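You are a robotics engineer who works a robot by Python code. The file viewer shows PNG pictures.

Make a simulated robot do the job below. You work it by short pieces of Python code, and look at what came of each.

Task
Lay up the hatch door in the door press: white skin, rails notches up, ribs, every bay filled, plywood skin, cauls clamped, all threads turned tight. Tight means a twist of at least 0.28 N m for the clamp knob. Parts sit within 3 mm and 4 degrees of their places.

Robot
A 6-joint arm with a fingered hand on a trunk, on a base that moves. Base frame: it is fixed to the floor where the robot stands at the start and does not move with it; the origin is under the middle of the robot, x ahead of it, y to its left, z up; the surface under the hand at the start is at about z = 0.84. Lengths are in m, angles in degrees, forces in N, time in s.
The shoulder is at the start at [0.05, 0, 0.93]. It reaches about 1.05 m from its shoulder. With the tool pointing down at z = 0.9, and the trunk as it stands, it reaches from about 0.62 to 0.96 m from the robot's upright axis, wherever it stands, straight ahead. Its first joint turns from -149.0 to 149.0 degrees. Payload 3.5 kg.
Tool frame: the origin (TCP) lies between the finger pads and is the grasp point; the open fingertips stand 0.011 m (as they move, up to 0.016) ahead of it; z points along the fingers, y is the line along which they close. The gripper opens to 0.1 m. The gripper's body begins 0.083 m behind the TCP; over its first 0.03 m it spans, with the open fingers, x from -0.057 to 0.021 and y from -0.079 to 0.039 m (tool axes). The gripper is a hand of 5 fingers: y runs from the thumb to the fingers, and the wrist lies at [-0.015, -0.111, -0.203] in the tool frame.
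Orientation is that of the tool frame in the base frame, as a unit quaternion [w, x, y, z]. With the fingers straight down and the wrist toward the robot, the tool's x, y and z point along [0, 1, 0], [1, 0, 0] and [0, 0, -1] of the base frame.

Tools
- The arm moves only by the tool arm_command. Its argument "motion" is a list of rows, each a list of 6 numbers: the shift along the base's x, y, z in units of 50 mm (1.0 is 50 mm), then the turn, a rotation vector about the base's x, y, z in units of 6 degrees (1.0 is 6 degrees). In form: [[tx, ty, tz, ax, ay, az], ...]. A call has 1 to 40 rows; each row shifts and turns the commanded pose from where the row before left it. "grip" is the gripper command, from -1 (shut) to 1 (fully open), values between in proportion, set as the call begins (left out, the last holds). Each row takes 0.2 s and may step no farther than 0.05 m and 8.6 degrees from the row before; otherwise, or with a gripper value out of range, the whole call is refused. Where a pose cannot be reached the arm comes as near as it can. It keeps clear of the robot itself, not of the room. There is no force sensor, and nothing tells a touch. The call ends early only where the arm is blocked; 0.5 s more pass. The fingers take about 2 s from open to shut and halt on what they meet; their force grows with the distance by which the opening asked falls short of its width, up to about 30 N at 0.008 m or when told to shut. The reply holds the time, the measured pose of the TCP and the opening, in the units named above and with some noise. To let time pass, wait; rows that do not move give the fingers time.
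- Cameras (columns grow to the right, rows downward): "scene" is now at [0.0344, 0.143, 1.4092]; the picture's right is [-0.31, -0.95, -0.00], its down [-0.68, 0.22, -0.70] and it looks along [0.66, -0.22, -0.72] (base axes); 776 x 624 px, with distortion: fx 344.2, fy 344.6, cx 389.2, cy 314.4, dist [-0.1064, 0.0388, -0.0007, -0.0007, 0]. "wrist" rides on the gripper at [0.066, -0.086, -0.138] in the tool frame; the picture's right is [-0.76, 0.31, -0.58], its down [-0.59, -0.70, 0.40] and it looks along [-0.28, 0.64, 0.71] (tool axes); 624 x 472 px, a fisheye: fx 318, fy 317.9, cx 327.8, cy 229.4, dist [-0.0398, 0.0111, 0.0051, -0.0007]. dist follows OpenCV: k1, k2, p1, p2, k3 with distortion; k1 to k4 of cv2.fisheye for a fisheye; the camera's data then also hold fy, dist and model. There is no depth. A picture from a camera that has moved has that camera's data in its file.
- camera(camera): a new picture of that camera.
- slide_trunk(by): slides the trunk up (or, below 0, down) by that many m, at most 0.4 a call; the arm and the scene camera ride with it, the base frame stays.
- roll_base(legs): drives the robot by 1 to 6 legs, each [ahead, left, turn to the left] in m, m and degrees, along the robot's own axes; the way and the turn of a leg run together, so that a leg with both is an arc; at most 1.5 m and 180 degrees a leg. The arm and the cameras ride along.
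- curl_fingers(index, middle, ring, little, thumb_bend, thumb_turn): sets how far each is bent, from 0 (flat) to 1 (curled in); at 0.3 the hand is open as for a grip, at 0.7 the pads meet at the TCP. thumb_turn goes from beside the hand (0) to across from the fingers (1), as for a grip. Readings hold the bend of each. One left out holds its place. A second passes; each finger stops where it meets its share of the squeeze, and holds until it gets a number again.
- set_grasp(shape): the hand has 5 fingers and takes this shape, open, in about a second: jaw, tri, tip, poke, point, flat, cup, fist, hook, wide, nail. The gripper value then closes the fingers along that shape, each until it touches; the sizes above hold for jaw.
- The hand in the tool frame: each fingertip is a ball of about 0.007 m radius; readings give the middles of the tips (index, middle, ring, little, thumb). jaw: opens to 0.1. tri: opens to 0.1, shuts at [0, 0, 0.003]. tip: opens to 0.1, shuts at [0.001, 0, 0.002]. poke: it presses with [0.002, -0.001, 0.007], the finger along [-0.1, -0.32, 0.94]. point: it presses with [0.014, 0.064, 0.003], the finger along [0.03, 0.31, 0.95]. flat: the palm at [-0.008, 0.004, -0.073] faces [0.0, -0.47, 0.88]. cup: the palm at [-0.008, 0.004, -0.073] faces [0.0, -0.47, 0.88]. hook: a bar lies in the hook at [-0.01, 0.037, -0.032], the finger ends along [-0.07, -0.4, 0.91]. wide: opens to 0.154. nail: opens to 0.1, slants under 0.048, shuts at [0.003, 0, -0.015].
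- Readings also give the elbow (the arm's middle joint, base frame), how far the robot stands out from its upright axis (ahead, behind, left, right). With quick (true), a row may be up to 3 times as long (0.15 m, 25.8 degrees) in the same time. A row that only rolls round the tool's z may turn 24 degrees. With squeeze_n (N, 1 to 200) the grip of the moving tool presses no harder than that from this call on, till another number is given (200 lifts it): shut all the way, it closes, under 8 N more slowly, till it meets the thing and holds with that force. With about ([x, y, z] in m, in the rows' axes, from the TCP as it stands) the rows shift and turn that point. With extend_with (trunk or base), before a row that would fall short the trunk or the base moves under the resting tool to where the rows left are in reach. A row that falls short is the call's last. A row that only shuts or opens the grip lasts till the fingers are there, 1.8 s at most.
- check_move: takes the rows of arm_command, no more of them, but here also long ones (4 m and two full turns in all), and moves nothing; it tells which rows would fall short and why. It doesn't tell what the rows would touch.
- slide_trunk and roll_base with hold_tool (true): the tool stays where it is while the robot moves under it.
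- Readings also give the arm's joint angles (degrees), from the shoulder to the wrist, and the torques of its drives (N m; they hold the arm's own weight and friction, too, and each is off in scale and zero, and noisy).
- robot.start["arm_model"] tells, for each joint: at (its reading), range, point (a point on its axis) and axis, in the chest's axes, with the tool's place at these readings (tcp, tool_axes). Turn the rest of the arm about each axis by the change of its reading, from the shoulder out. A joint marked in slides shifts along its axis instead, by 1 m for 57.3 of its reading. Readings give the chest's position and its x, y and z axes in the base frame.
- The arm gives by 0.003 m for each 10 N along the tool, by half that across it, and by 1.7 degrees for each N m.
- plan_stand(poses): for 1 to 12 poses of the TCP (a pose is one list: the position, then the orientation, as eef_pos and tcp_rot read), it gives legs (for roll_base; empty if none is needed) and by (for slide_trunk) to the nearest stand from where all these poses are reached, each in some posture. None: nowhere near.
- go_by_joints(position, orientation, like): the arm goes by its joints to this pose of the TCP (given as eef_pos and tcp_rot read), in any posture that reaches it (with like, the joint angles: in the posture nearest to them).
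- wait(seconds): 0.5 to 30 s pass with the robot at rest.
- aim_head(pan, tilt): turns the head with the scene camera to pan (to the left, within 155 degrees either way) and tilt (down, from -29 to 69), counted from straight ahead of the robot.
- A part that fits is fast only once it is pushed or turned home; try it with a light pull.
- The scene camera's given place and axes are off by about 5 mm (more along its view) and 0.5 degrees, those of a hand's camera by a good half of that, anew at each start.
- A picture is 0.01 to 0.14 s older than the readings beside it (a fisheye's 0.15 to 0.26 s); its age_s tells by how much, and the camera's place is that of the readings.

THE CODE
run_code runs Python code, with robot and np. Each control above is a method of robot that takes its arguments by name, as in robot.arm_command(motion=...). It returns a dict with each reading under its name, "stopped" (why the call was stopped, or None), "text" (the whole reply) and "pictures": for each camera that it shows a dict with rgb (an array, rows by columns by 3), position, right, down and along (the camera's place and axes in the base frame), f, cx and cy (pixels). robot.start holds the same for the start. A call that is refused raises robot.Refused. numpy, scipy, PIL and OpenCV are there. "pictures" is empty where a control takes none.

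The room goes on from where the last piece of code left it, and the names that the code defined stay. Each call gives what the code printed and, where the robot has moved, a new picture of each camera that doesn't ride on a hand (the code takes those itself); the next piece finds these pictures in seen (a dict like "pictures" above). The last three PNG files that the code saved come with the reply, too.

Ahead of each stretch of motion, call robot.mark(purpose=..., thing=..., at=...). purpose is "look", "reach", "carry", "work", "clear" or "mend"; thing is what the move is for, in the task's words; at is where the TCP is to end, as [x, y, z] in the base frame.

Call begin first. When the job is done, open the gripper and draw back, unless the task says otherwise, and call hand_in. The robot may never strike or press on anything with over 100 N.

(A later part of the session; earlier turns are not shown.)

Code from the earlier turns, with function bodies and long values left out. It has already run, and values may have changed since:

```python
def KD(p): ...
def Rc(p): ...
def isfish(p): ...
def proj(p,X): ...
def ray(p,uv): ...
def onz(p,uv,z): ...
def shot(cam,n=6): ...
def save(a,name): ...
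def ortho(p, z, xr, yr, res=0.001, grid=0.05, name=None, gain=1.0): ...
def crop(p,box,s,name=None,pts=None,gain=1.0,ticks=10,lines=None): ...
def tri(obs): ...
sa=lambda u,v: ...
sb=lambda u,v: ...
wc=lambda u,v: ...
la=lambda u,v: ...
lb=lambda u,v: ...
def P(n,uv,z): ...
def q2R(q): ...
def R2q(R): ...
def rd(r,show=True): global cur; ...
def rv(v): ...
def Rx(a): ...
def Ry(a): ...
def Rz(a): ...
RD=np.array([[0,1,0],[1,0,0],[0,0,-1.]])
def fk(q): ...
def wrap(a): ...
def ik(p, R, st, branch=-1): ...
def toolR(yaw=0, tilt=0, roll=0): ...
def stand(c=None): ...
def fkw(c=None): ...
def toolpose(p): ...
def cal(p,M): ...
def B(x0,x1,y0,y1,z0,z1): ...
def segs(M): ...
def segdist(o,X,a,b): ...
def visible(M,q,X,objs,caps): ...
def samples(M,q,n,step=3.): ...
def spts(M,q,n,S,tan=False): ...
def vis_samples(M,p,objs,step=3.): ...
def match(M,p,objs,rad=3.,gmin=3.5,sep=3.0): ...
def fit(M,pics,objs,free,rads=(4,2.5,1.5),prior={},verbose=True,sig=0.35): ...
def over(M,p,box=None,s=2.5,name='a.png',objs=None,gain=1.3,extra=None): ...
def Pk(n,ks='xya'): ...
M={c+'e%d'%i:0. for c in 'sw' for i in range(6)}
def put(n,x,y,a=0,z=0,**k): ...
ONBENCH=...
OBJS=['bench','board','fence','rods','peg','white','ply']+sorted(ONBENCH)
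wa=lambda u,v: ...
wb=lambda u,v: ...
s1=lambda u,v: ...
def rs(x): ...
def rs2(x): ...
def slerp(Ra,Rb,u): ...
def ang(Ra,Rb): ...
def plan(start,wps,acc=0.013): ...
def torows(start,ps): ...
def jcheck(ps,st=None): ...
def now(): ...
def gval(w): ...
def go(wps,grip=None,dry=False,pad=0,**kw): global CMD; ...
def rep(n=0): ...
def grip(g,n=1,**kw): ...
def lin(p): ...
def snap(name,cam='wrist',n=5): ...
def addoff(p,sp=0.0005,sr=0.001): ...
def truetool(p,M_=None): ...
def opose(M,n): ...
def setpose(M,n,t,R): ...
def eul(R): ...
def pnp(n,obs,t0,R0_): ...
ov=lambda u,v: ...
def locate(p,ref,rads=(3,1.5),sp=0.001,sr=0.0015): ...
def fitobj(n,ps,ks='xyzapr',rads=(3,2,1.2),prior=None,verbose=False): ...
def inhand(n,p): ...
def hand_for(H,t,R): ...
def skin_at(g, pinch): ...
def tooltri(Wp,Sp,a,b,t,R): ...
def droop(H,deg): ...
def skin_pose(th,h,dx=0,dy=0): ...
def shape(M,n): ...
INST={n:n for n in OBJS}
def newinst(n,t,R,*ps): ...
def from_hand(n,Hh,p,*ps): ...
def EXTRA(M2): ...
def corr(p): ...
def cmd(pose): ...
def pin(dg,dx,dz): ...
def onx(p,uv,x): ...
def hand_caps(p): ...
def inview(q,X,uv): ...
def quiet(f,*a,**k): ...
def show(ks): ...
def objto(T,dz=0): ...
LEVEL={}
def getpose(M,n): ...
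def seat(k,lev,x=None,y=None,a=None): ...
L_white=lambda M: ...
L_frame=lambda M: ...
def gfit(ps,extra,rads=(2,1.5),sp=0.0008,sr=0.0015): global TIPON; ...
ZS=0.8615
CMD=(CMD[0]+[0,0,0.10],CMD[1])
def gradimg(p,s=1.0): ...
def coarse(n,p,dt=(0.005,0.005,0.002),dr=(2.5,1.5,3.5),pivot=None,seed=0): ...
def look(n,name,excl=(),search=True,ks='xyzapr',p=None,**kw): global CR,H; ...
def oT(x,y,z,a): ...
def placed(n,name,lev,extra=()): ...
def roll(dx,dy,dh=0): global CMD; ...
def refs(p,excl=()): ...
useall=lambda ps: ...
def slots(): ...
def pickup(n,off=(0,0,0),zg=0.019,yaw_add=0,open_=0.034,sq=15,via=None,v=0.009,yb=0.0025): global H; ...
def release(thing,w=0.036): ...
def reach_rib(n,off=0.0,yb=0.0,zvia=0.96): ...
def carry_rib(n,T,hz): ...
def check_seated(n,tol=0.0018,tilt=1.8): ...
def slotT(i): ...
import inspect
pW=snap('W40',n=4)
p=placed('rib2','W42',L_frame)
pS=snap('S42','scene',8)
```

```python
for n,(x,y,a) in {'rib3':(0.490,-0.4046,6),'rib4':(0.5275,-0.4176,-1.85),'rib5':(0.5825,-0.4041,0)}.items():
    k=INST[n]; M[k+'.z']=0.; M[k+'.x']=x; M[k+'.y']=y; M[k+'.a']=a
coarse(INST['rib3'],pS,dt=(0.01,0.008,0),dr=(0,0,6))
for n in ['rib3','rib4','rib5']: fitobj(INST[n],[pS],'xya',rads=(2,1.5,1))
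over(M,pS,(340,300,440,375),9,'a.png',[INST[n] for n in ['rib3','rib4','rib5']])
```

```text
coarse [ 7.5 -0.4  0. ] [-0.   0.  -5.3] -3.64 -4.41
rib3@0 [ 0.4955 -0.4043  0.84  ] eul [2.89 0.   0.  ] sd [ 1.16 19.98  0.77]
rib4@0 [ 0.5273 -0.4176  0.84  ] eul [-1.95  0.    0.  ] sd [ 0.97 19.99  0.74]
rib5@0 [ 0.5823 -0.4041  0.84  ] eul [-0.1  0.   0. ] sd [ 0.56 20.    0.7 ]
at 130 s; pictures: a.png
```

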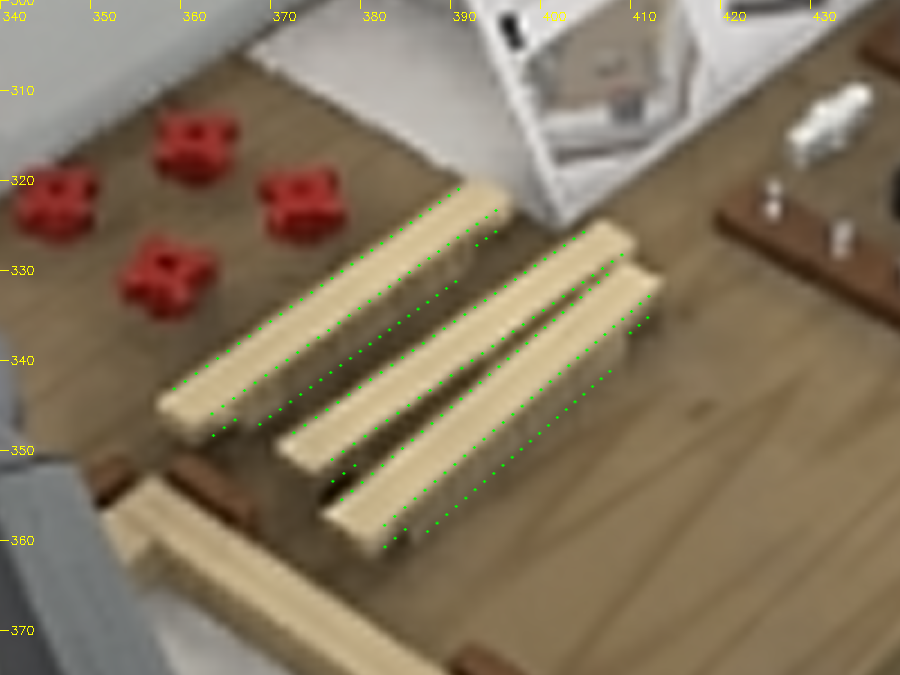

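```python
RODS=[np.array([x,y]) for x in (0.3344,0.5704) for y in (0.015,-0.185)]
def rodclear(ps,pts=None):
    """least distance of hand points (tool frame) to the rods"""
    if pts is None: pts=np.array([[x,y,z] for x in (-0.05,-0.02,0.02) for y in (-0.04,0,0.045) for z in (0.011,-0.03)])
    best=9
    for p,R in ps:
        X=p+pts@R.T
        for r in RODS:
            d=np.hypot(np.maximum(np.linalg.norm(X[:,:2]-r,axis=1)-0.004,0),np.maximum(X[:,2]-0.942,0)).min(); best=min(best,d)
    return best
n='rib5'; t,R=getpose(M,INST[n]); g=t+R@[0,0.0,0]; p=CMD[0].copy()
via=[(np.r_[p[:2],p[2]+0.055],CMD[1],0.025,0.025),(np.array([0.50,-0.20,0.985]),toolR(45,0),0.04,0.06),(np.array([g[0],g[1]+0.02,0.935]),toolR(8,0),0.04,0.04)]
ps=go(via+[cmd((g+[0,0,0.047],toolR(0,0)))+(0.03,0.012),cmd((g+[0,0,0.019],toolR(0,0)))+(0.009,)],dry=True); print(rodclear(ps))
```

```text
rows 18 min [  27.5   79.2    0.     5.7   32.5  -99.7 -117.3] max [ 49.   87.7   0.   18.1  37.1 -58.1 -60.9] jump [3. 2. 0. 1. 1. 4. 5.] 
0.025524361624788754
at 130 s; pictures: none, as the robot has not moved
```

```python
robot.mark(purpose="reach",thing="rib",at=[float(g[0]),float(g[1]),0.859])
pickup('rib5',off=(0,0,0),yb=0.0,via=via,open_=0.032)
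p=snap('W43',n=3); save(p['rgb'],'w.png')
```

```text
t 134.2 rows 18 tcp [ 0.5821 -0.4049  0.8598] err mm [ 1.6 -3.   0.5] deg [0.29 0.01 0.21] eef-cam [-0.5  1.1 -1. ] w 0.0298 
   q [49.1, 79.5, 0.0, 18.4, 32.9, -58.5, -61.5] tq [-0.73, 16.83, -0.54, -8.01, 0.51, 0.76, -0.18] bend [0.57, 0.57, 0.93, 0.96, 0.58, 1.0]
t 135.4 rows 1 tcp [ 0.582  -0.4049  0.8597] err mm [ 1.4 -3.   0.4] deg [0.29 0.03 0.21] eef-cam [-0.5  1.2 -1. ] w 0.016 
   q [49.1, 79.5, 0.0, 18.4, 32.9, -58.5, -61.5] tq [-0.99, 17.1, -0.66, -7.6, 0.61, 0.58, -0.17] bend [0.64, 0.64, 0.95, 0.98, 0.62, 1.0]
   tips [[0.0084, 0.0145, 0.0038], [-0.0087, 0.0135, 0.0043], [-0.0236, -0.0169, -0.0434], [-0.0327, -0.0168, -0.052], [0.0003, -0.0181, 0.0027]]
at 135 s; pictures: scene, w.png
```

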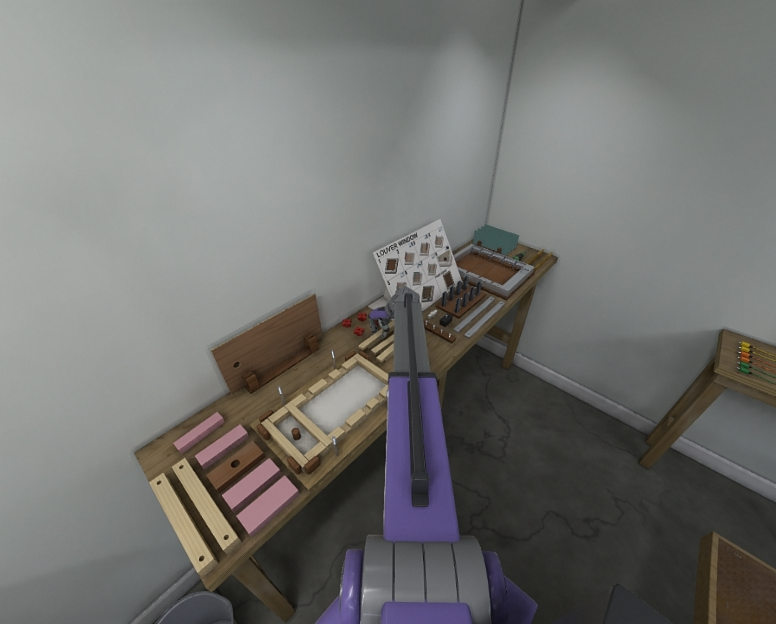

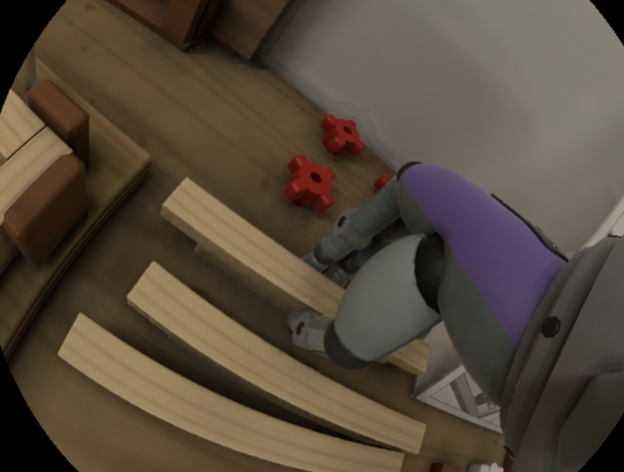

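```python
locate(p,refs(p,('rib3','rib4','rib5')))
for n in ['rib3','rib4']: fitobj(INST[n],[p,pS],'xya',rads=(3,2,1.2))
crop(p,(260,90,400,230),6,'c.png',gain=1.3)
T=slotT(2); print(T[0])
carry_rib('rib5',T,0.022)
p=look('rib5','W44'); over(M,p,None,1.6,'a.png',[INST[x] for x in ('rib5','railB','railF','rib2')])
```

```text
W43 off mm [-0.4  0.6  0.   0.2  0.1  0.2]
rib3@0 [ 0.4957 -0.4048  0.84  ] eul [3.26 0.   0.  ] sd [0.04 0.07 0.04]
rib4@0 [ 0.5274 -0.4181  0.84  ] eul [-1.78  0.    0.  ] sd [0.03 0.08 0.03]
[ 0.4523 -0.0471  0.8615]
t 140.1 rows 23 tcp [ 0.4532 -0.0444  0.9013] err mm [ 2.7 -2.6 -1.5] deg [-0.39 -0.01  0.04] eef-cam [-0.6 -0.9 -0.1] w 0.0144 
   q [32.6, 80.4, 0.0, 7.9, 30.9, -101.0, -122.9] tq [-1.08, 13.17, -0.93, -7.46, 0.59, -0.53, -0.04] bend [0.65, 0.65, 1.0, 1.0, 0.62, 1.0]
W44 off mm [-0.9  0.3  0.3 -0.6  0.4 -0.8]
coarse [ 0.3 -0.7  1.7] [-1.3  0.5  2.4] -2.35 -4.07
rib5@1 [ 0.4537 -0.0469  0.8837] eul [92.67  0.6  -2.02] sd [0.1  0.25 0.32 0.16 0.28 0.31]
H [-0.0014 -0.0026  0.0178] [ 2.11  0.6  -1.91] CR [-1.8  2.5  1.3] [ 0.   -0.01  0.43]
at 140 s; pictures: scene, c.png, a.png
```

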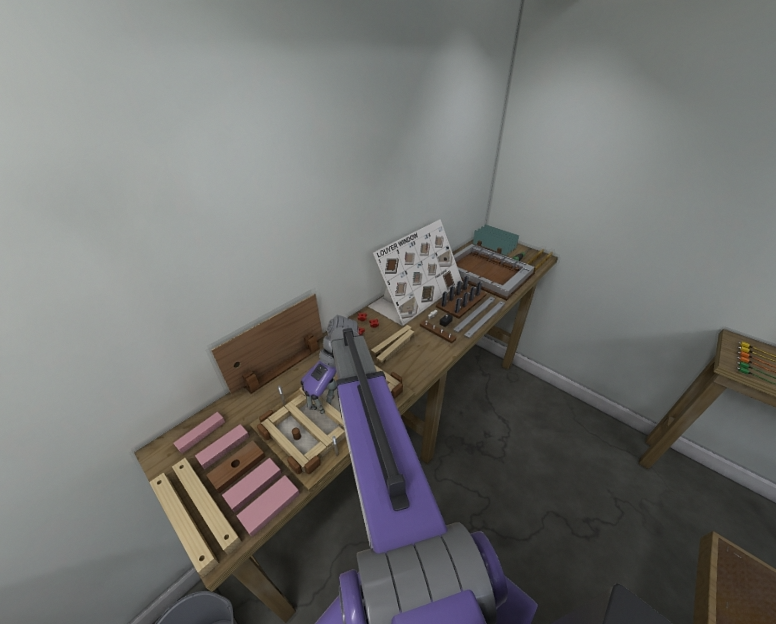

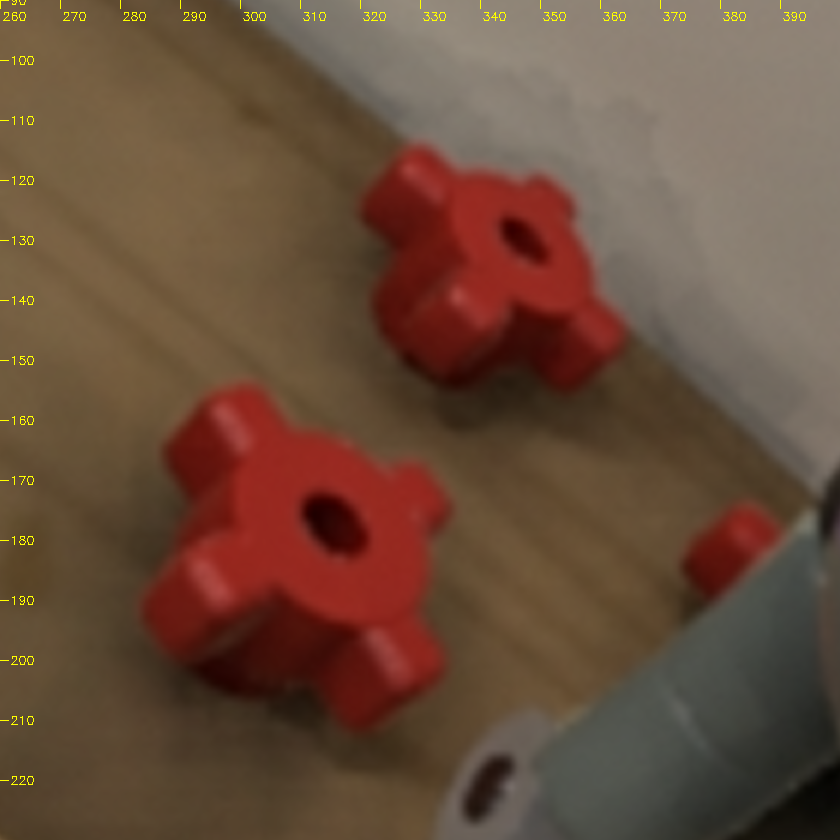

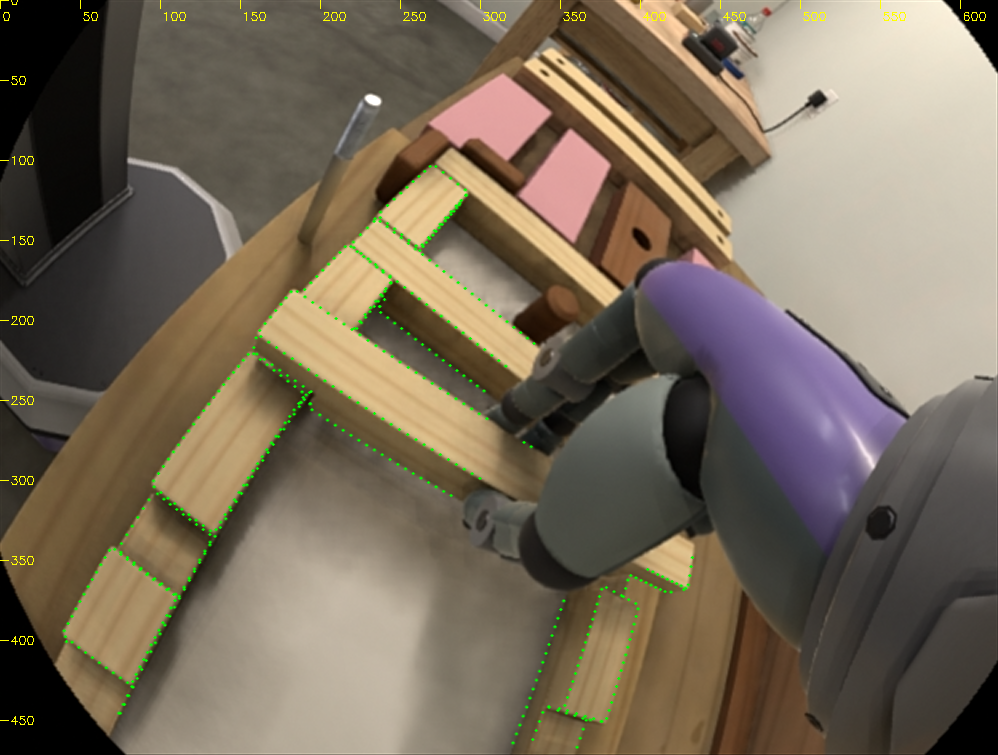

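```python
go([objto(T,.0185)+(0.004,0.001),objto(T,.0145)+(0.004,0.001),objto(T,.007)+(0.005,)],pad=2)
p=look('rib5','W45'); over(M,p,None,1.6,'a.png',[INST[x] for x in ('rib5','railB','railF','rib2')])
```

```text
t 142.3 rows 9 tcp [ 0.4527 -0.0455  0.8871] err mm [ 2.9 -3.4 -0.6] deg [-0.27 -0.16 -0.01] eef-cam [-0.1  0.3 -0.3] w 0.0134 
   q [32.8, 79.0, 0.0, 8.2, 31.3, -100.2, -120.6] tq [-1.28, 13.23, -0.89, -8.95, 0.71, -0.72, -0.06] bend [0.65, 0.65, 1.0, 1.0, 0.62, 1.0]
W45 off mm [-0.5  0.7 -1.4 -0.3  0.  -1.3]
coarse [ 0.5  1.3 -0.8] [-0.1  0.2 -0.8] -3.64 -4.1
rib5@2 [ 0.4526 -0.047   0.8674] eul [89.94 -0.67  0.8 ] sd [0.17 0.98 0.85 0.41 0.76 1.08]
H [-0.0009 -0.0023  0.0182] [ 1.87  0.06 -0.94] CR [-2.5  2.8  2. ] [0.09 0.16 0.29]
at 142 s; pictures: scene, a.png
```

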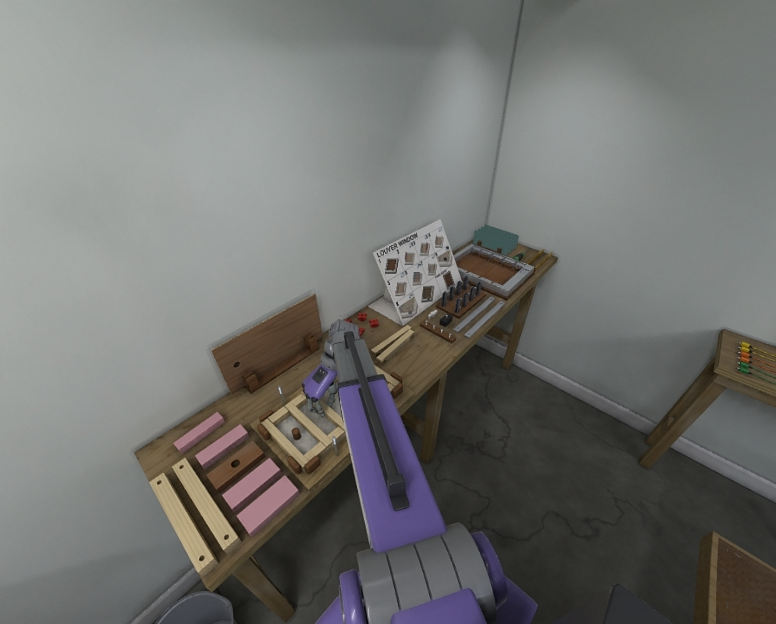

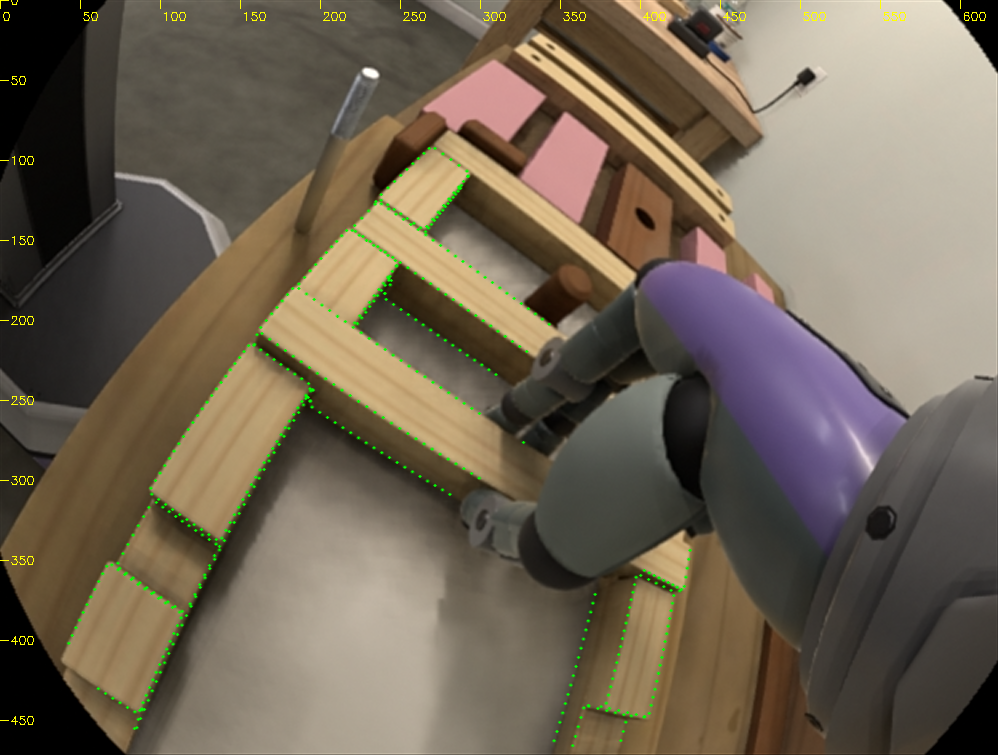

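```python
go([(CMD[0]+[0,0,-0.0068],CMD[1],0.005)],pad=1)
p=look('rib5','W46'); over(M,p,None,1.6,'a.png',[INST[x] for x in ('rib5','railB','railF','rib2')])
check_seated('rib5')
```

```text
t 143.0 rows 3 tcp [ 0.4518 -0.0444  0.8799] err mm [ 2.  -2.3 -0.9] deg [-0.17 -0.16  0.12] eef-cam [ 0.9 -0.8  0.1] w 0.0134 
   q [32.7, 78.4, 0.0, 8.3, 31.3, -99.7, -120.9] tq [-1.67, 13.1, -0.76, -8.78, 0.57, -0.34, -0.16] bend [0.65, 0.65, 1.0, 1.0, 0.62, 1.0]
W46 off mm [ 0.5 -0.   2.  -0.7 -0.1 -3.5]
coarse [-0.3 -0.5  0.5] [ 0.3 -1.5  0.2] -3.83 -3.88
rib5@3 [ 0.453  -0.0467  0.8633] eul [89.78 -0.86  0.38] sd [0.19 1.08 0.94 0.49 0.83 1.19]
H [-0.0009 -0.0022  0.0185] [ 1.71 -0.07 -1.36] CR [-2.8  2.7 -1. ] [0.08 0.16 0.21]
NOT SEATED rib5 [ 0.453  -0.0467  0.8633] [89.78 -0.86  0.38]
Traceback (most recent call last):
  File "code72", line 3, in <module>
    check_seated('rib5')
    ~~~~~~~~~~~~^^^^^^^^
  File "code61", line 9, in check_seated
    else: raise RuntimeError('not seated')
          ^^^^^^^^^^^^^^^^^^^^^^^^^^^^^^^^
RuntimeError: not seated
at 143 s; pictures: scene, a.png
```

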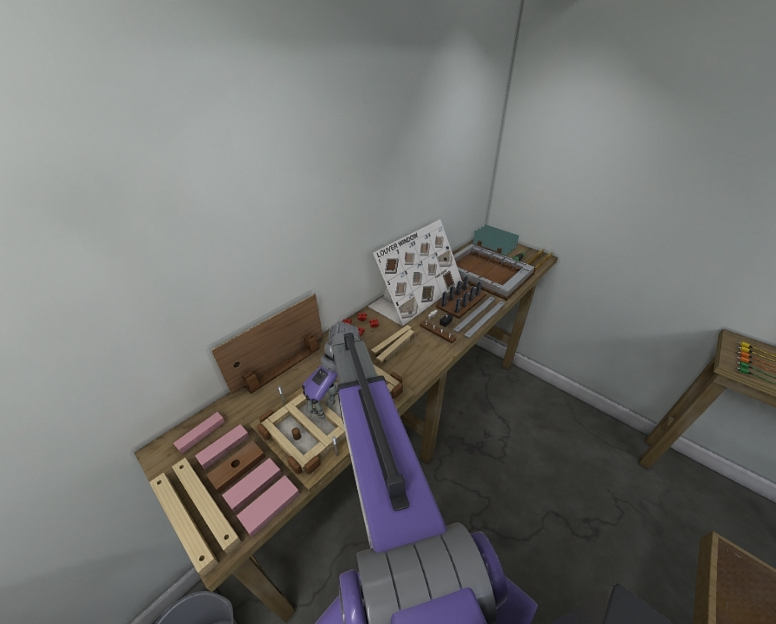

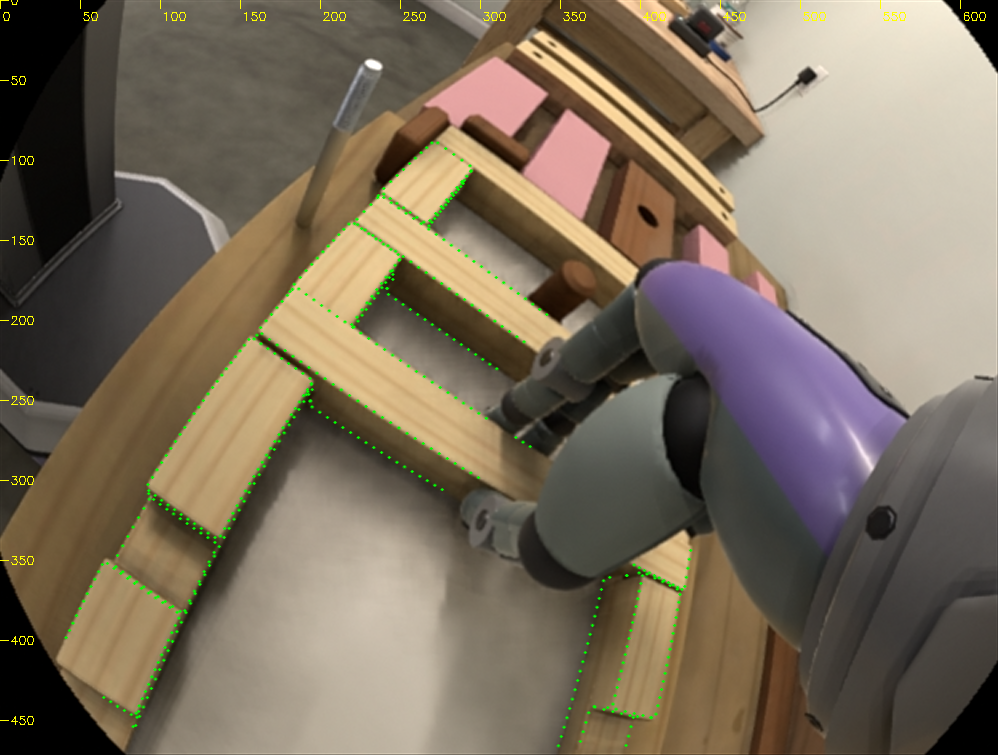

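```python
release('rib',0.030)
p=placed('rib5','W47',L_frame)
CR=(np.array([-0.0016,0.0026,0.0005]),Rz(0.0)@Rx(-0.1))
n='rib4'; t,R=getpose(M,INST[n]); Rt=toolR(eul(R)[0],0); P0=CMD[0].copy()
gp=lambda off,zg,yb=0.004: t+R@[0,off,0]+[0,0,zg]+Rt@[0,yb,0]
robot.mark(purpose="reach",thing="rib",at=[float(x) for x in gp(0.012,0.02)])
wp=[(np.r_[P0[:2],P0[2]+0.06],CMD[1],0.025,0.025),(np.array([0.48,-0.20,0.975]),toolR(42,0),0.04,0.05),cmd((gp(0.085,0.085),toolR(3,0)))+(0.035,0.03),cmd((gp(0.075,0.045),Rt))+(0.02,0.01),cmd((gp(0.068,0.0215),Rt))+(0.009,0.004),cmd((gp(0.012,0.020),Rt))+(0.016,)]
ps=go(wp,dry=True); print(rodclear(ps))
assert rodclear(ps)>0.012
go(wp,pad=1)
p=snap('W48',n=4); save(p['rgb'],'w.png')
```

```text
t 144.6 rows 1 tcp [ 0.4517 -0.0449  0.8795] err mm [ 1.9 -2.8 -1.3] deg [-0.2  -0.18  0.09] eef-cam [ 0.9 -0.8  0.1] w 0.0287 
   q [32.8, 78.3, 0.0, 8.3, 31.3, -99.7, -120.9] tq [-1.49, 12.7, -1.12, -8.74, 0.57, -0.47, -0.04] bend [0.58, 0.58, 0.94, 0.99, 0.58, 1.0]
   tips [[0.0097, 0.0226, 0.0036], [-0.0085, 0.0216, 0.0039], [-0.0238, -0.017, -0.0414], [-0.0332, -0.0158, -0.0531], [-0.0006, -0.0228, 0.0034]]
W47 off [ 0.3 -0.3 -0.1 -0.7  0.1 -3.2]
rib5@4.x 0.4529; rib5@4.y -0.0478; rib5@4.a 89.9682
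rows 23 min [  32.9   78.7    0.     7.7   31.5 -103.7 -120.3] max [ 51.8  86.9   0.   16.1  37.1 -56.  -58.9] jump [2. 2. 0. 1. 1. 4. 5.] 
0.029015097217798224
t 149.6 rows 24 tcp [ 0.533 -0.406  0.86 ] err mm [ 2.8 -2.4 -0.5] deg [0.14 0.48 0.25] eef-cam [ 1.1 -1.4  0.1] w 0.0287 
   q [51.7, 79.2, 0.0, 16.4, 32.5, -58.3, -62.4] tq [-1.61, 16.58, -0.82, -8.0, 0.46, 0.71, -0.14] bend [0.58, 0.58, 0.93, 0.96, 0.58, 1.0]
at 150 s; pictures: scene, w.png
```

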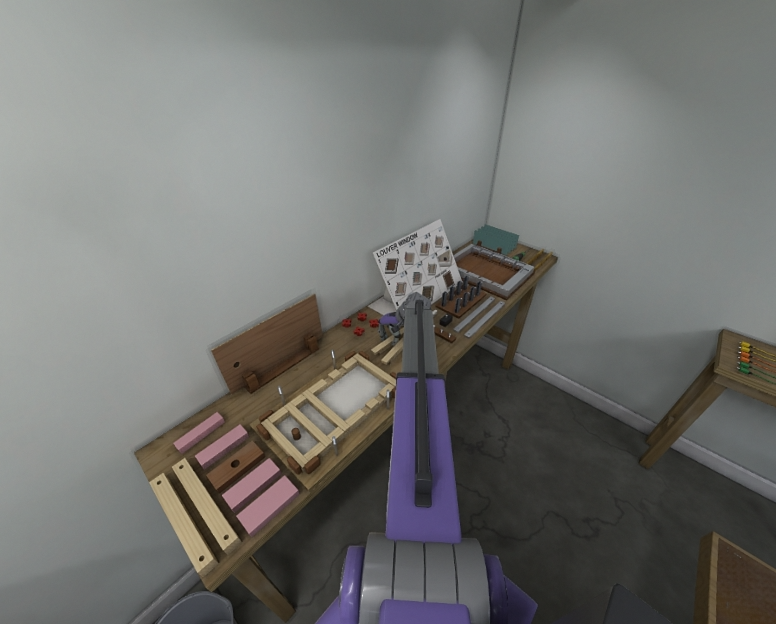

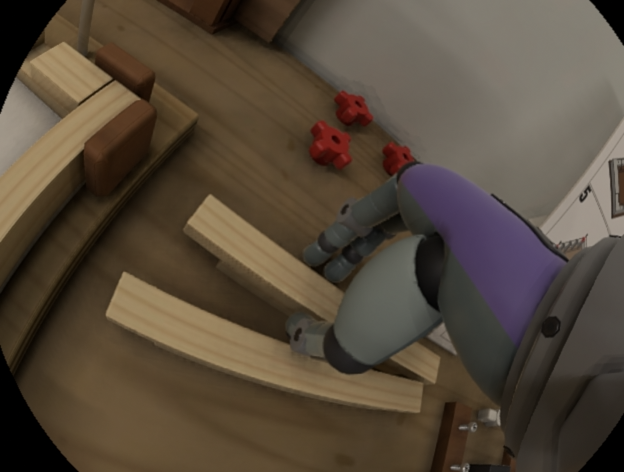

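```python
def refit(ns,p,dt=(0.008,0.006,0),dr=(0,0,6),ps=()):
    for n in ns:
        t,R=getpose(M,INST[n]); k=newinst(n,t,R,p,*ps); ONBENCH.add(k); M[k+'.z']=0.; M[k+'.a']=float(eul(R)[0])
    locate(p,refs(p,tuple(ns)))
    for n in ns:
        coarse(INST[n],p,dt=dt,dr=dr); fitobj(INST[n],[p]+list(ps),'xya',rads=(3,2,1.2))
grip(-1,squeeze_n=15)
p=snap('W49',n=4); refit(['rib3','rib4'],p); over(M,p,None,1.6,'b.png',[INST[x] for x in ('rib3','rib4')])
H=inhand(INST['rib4'],p); print(H[0],eul(RD@H[1]))
```

```text
t 151.0 rows 1 tcp [ 0.5327 -0.4058  0.8596] err mm [ 2.5 -2.2 -0.9] deg [0.07 0.46 0.23] eef-cam [ 1.1 -1.3  0.2] w 0.0168 
   q [51.7, 79.2, 0.0, 16.4, 32.5, -58.2, -62.4] tq [-0.67, 16.9, -0.74, -7.73, 0.54, 0.66, -0.13] bend [0.63, 0.64, 0.97, 1.0, 0.62, 1.0]
   tips [[0.0088, 0.0152, 0.005], [-0.0103, 0.0136, 0.0041], [-0.0227, -0.0179, -0.0473], [-0.0317, -0.0169, -0.0557], [-0.0002, -0.017, 0.0025]]
W49 off mm [-1.1  0.9 -0.8  0.   0.6 -0.7]
coarse [-8.   0.1  0. ] [ 0.  -0.   4.9] -1.51 -2.66
rib3@1 [ 0.4869 -0.4061  0.84  ] eul [10.67  0.    0.  ] sd [0.08 0.1  0.07]
coarse [ 2.2  0.5 -0. ] [-0.   0.  -0.6] -1.99 -4.37
rib4@1 [ 0.5298 -0.4177  0.84  ] eul [-4.09  0.    0.  ] sd [0.06 0.08 0.05]
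[-0.0128 -0.001   0.0188] [-2.49 -0.5   0.06]
at 151 s; pictures: scene, b.png
```

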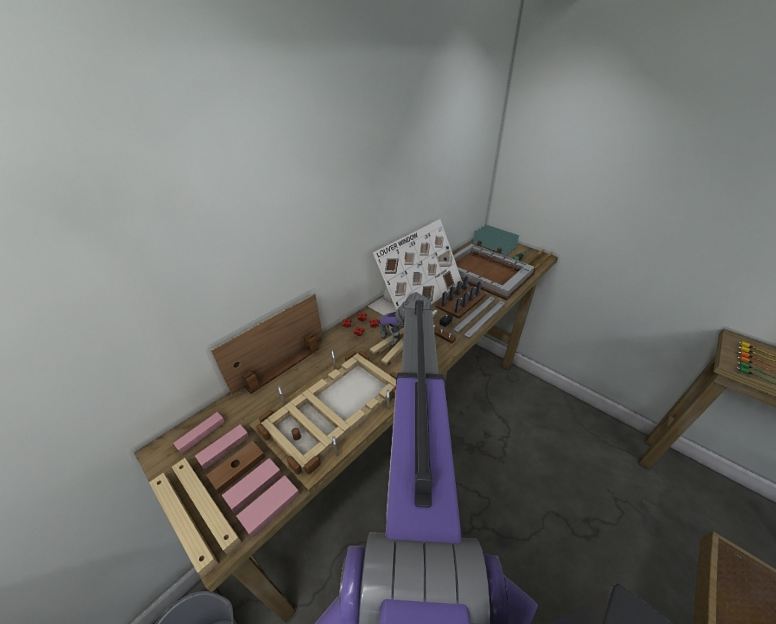

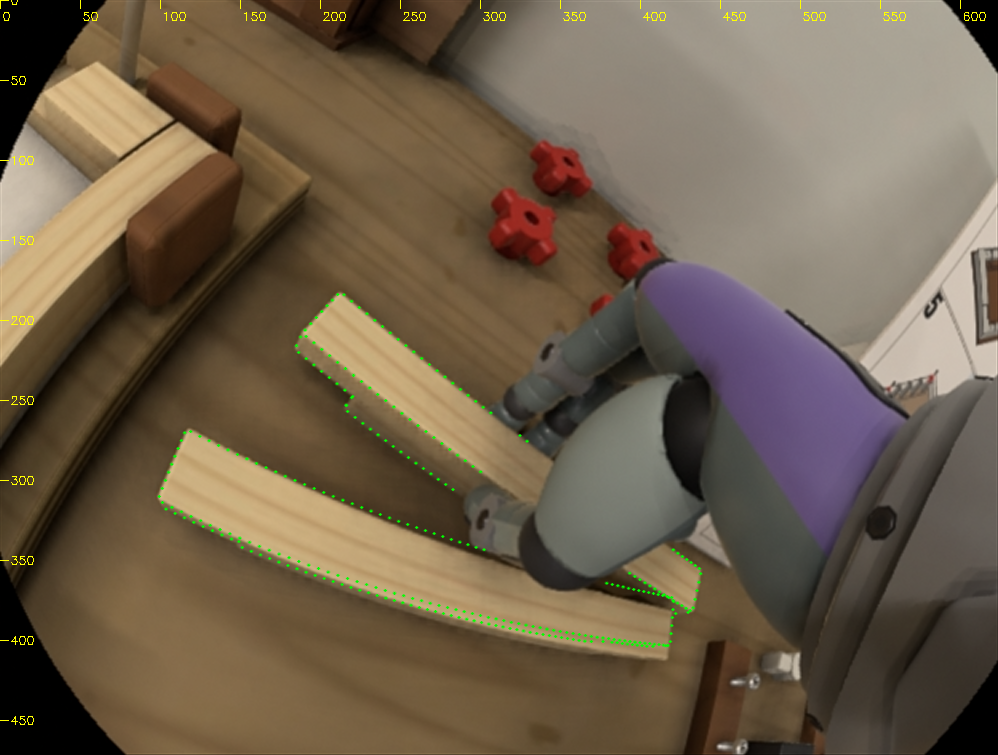

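```python
k=INST['rib3']; M[k+'.a']=8.0; M[k+'.x']=0.4835; coarse(k,p,dt=(0.004,0.003,0),dr=(0,0,2.5)); fitobj(k,[p],'xya',rads=(3,2,1.2)); over(M,p,None,1.6,'b.png',[k])
T=slotT(3); print(T[0])
carry_rib('rib4',T,0.022)
p=look('rib4','W50'); over(M,p,None,1.6,'a.png',[INST[x] for x in ('rib4','railB','railF','rib5')])
```

```text
coarse [ 0.5 -0.1  0. ] [-0.   0.  -2.5] -2.43 -4.46
rib3@1 [ 0.4841 -0.4066  0.84  ] eul [8.68 0.   0.  ] sd [0.03 0.07 0.03]
[ 0.4522 -0.1272  0.8615]
t 155.5 rows 22 tcp [ 0.4391 -0.1271  0.902 ] err mm [ 1.4 -3.  -0.7] deg [-0.54  0.09 -0.17] eef-cam [ 1.7 -0.5 -0.3] w 0.0161 
   q [38.8, 81.2, 0.0, 10.0, 27.0, -105.1, -129.7] tq [-0.6, 13.47, -0.48, -6.47, 0.61, -0.57, -0.11] bend [0.64, 0.64, 1.0, 1.0, 0.62, 1.0]
W50 off mm [ 0.5  0.6 -0.6  0.1  0.1 -1.7]
coarse [-1.1 -0.5  1.1] [0.7 1.4 2.4] -2.04 -3.84
rib4@2 [ 0.4529 -0.1283  0.8829] eul [92.36  2.7   0.66] sd [0.1  0.23 0.35 0.15 0.26 0.27]
H [-0.0131 -0.0019  0.0185] [-0.15  1.58  0.57] CR [-2.   2.5  1.3] [ 0.27 -0.1   0.53]
at 156 s; pictures: scene, b.png, a.png
```

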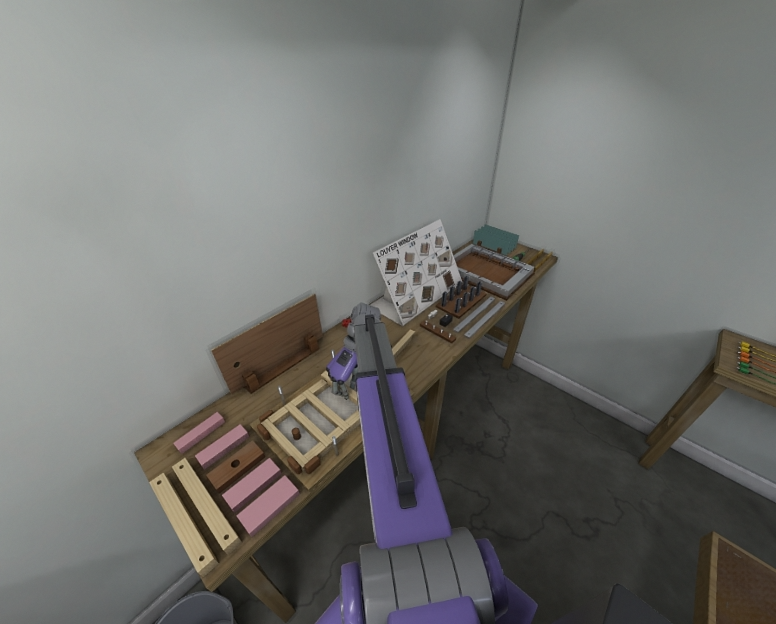

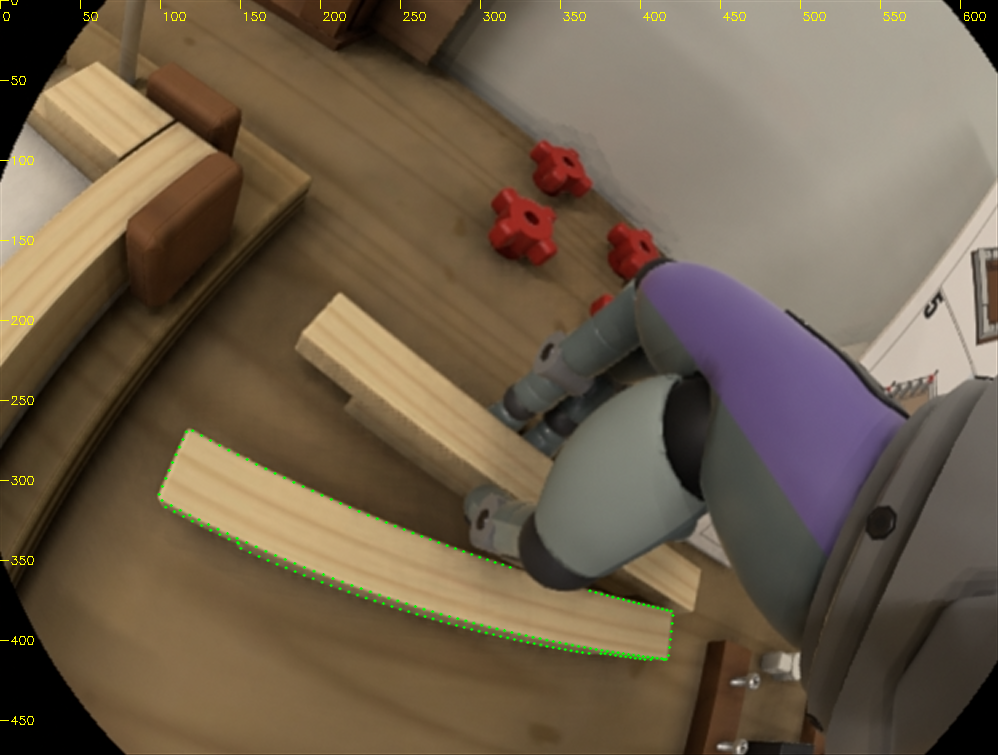

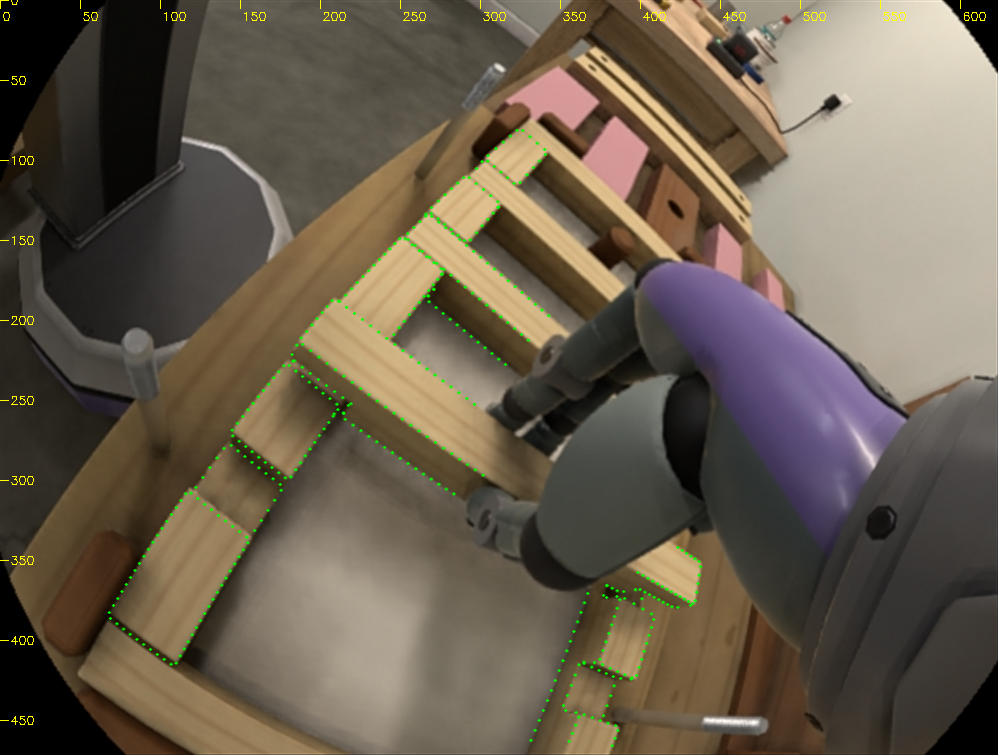

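```python
go([objto(T,.0185)+(0.004,0.001),objto(T,.0145)+(0.004,0.001),objto(T,.007)+(0.005,)],pad=2)
p=look('rib4','W51'); over(M,p,None,1.6,'a.png',[INST[x] for x in ('rib4','railB','railF','rib5')])
```

```text
t 157.4 rows 9 tcp [ 0.4392 -0.1268  0.8877] err mm [ 2.4 -3.4 -0.5] deg [-0.35  0.18 -0.02] eef-cam [ 0.3 -0.3 -0.4] w 0.0161 
   q [39.8, 79.5, 0.0, 10.3, 29.7, -104.6, -129.5] tq [-1.25, 14.22, -1.09, -8.24, 0.48, -0.54, -0.14] bend [0.63, 0.64, 1.0, 1.0, 0.62, 1.0]
W51 off mm [-0.2 -0.1 -1.1 -0.1  1.  -2.6]
coarse [-0.6 -0.1  1.2] [ 1.4 -1.4  0.4] -3.71 -3.95
rib4@3 [ 0.4522 -0.1276  0.8673] eul [89.79 -0.89  0.2 ] sd [0.11 1.07 0.96 0.44 0.65 1.05]
H [-0.0129 -0.0012  0.0193] [-0.74  0.87  0.62] CR [-2.2  3.7  1.7] [ 0.17 -0.24  0.36]
at 157 s; pictures: scene, a.png
```

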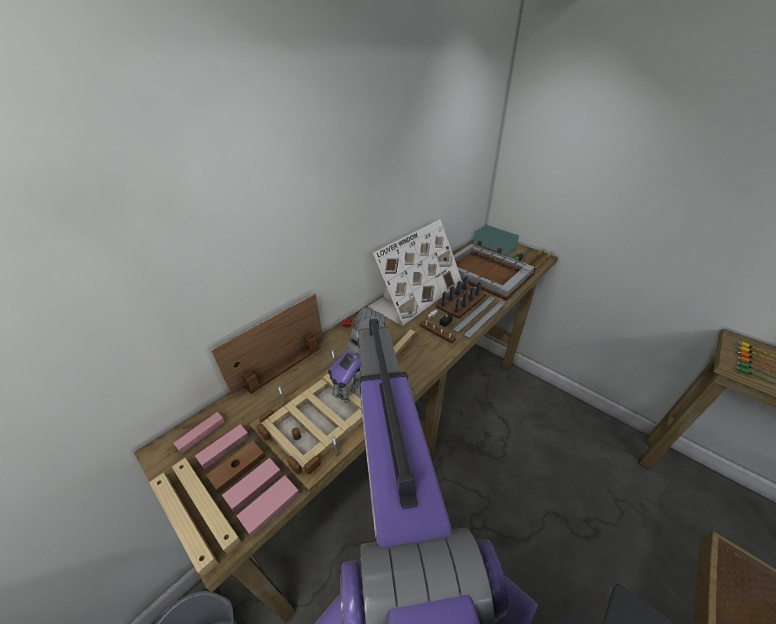

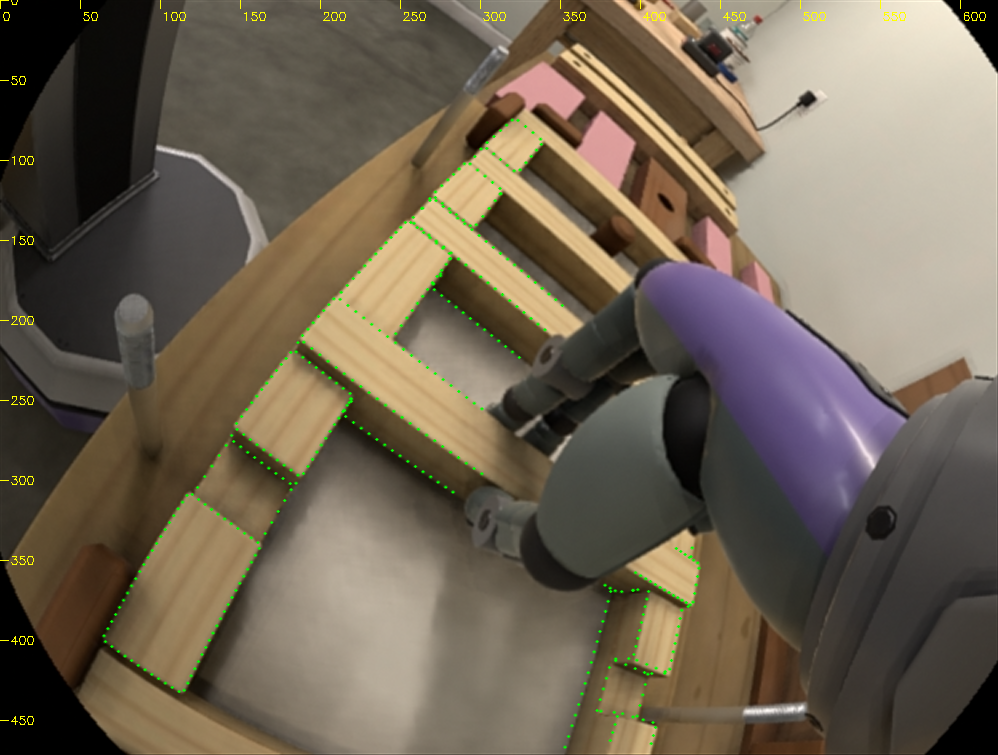

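```python
go([(CMD[0]+[0,0,-0.0072],CMD[1],0.005)],pad=1)
p=look('rib4','W52')
t,R=getpose(M,INST['rib4']); assert abs(t[2]-ZS)<0.003 and abs(eul(R)[2])<2
release('rib',0.030)
p=placed('rib4','W53',L_frame); over(M,p,None,1.6,'a.png',[INST[x] for x in ('rib4','railB','railF','rib5')])
pS=snap('S53','scene',6); over(M,pS,(360,300,440,375),9,'b.png',[INST['rib3']])
```

```text
t 158.1 rows 3 tcp [ 0.4382 -0.1253  0.8803] err mm [ 1.3 -1.9 -0.7] deg [-0.31  0.22 -0.07] eef-cam [ 2.1 -0.6 -0.6] w 0.0161 
   q [39.8, 78.9, 0.0, 10.4, 29.7, -104.0, -129.8] tq [-1.81, 11.99, -0.11, -8.41, 0.31, -0.2, -0.12] bend [0.64, 0.64, 1.0, 1.0, 0.62, 1.0]
W52 off mm [ 0.4  0.1  0.8 -0.6 -2.  -1.7]
coarse [ 0.7  0.7 -1.4] [-1.6  0.9 -0.1] -3.56 -3.85
rib4@4 [ 0.4524 -0.1255  0.8618] eul [89.75 -1.16 -1.11] sd [0.1  0.94 0.83 0.36 0.64 0.95]
H [-0.0132 -0.0008  0.0195] [-0.79  0.62 -0.56] CR [-2.2  2.  -0.2] [ 0.17 -0.1   0.34]
t 159.7 rows 1 tcp [ 0.4394 -0.1255  0.88  ] err mm [ 2.5 -2.1 -1. ] deg [-0.32  0.22 -0.1 ] eef-cam [ 0.4  0.2 -0.2] w 0.0298 
   q [39.8, 78.8, 0.0, 10.4, 29.7, -104.0, -129.8] tq [-0.68, 13.17, -0.19, -7.74, 0.48, -0.59, -0.08] bend [0.58, 0.58, 0.94, 0.98, 0.57, 1.0]
   tips [[0.0088, 0.0221, 0.0033], [-0.0088, 0.0222, 0.0038], [-0.0247, -0.0174, -0.0413], [-0.0327, -0.0162, -0.0511], [0.0012, -0.0234, 0.003]]
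W53 off [-0.2 -0.6 -1.  -0.9  0.7 -1. ]
rib4@5.x 0.4524; rib4@5.y -0.1276; rib4@5.a 89.9399
at 160 s; pictures: scene, a.png, b.png
```

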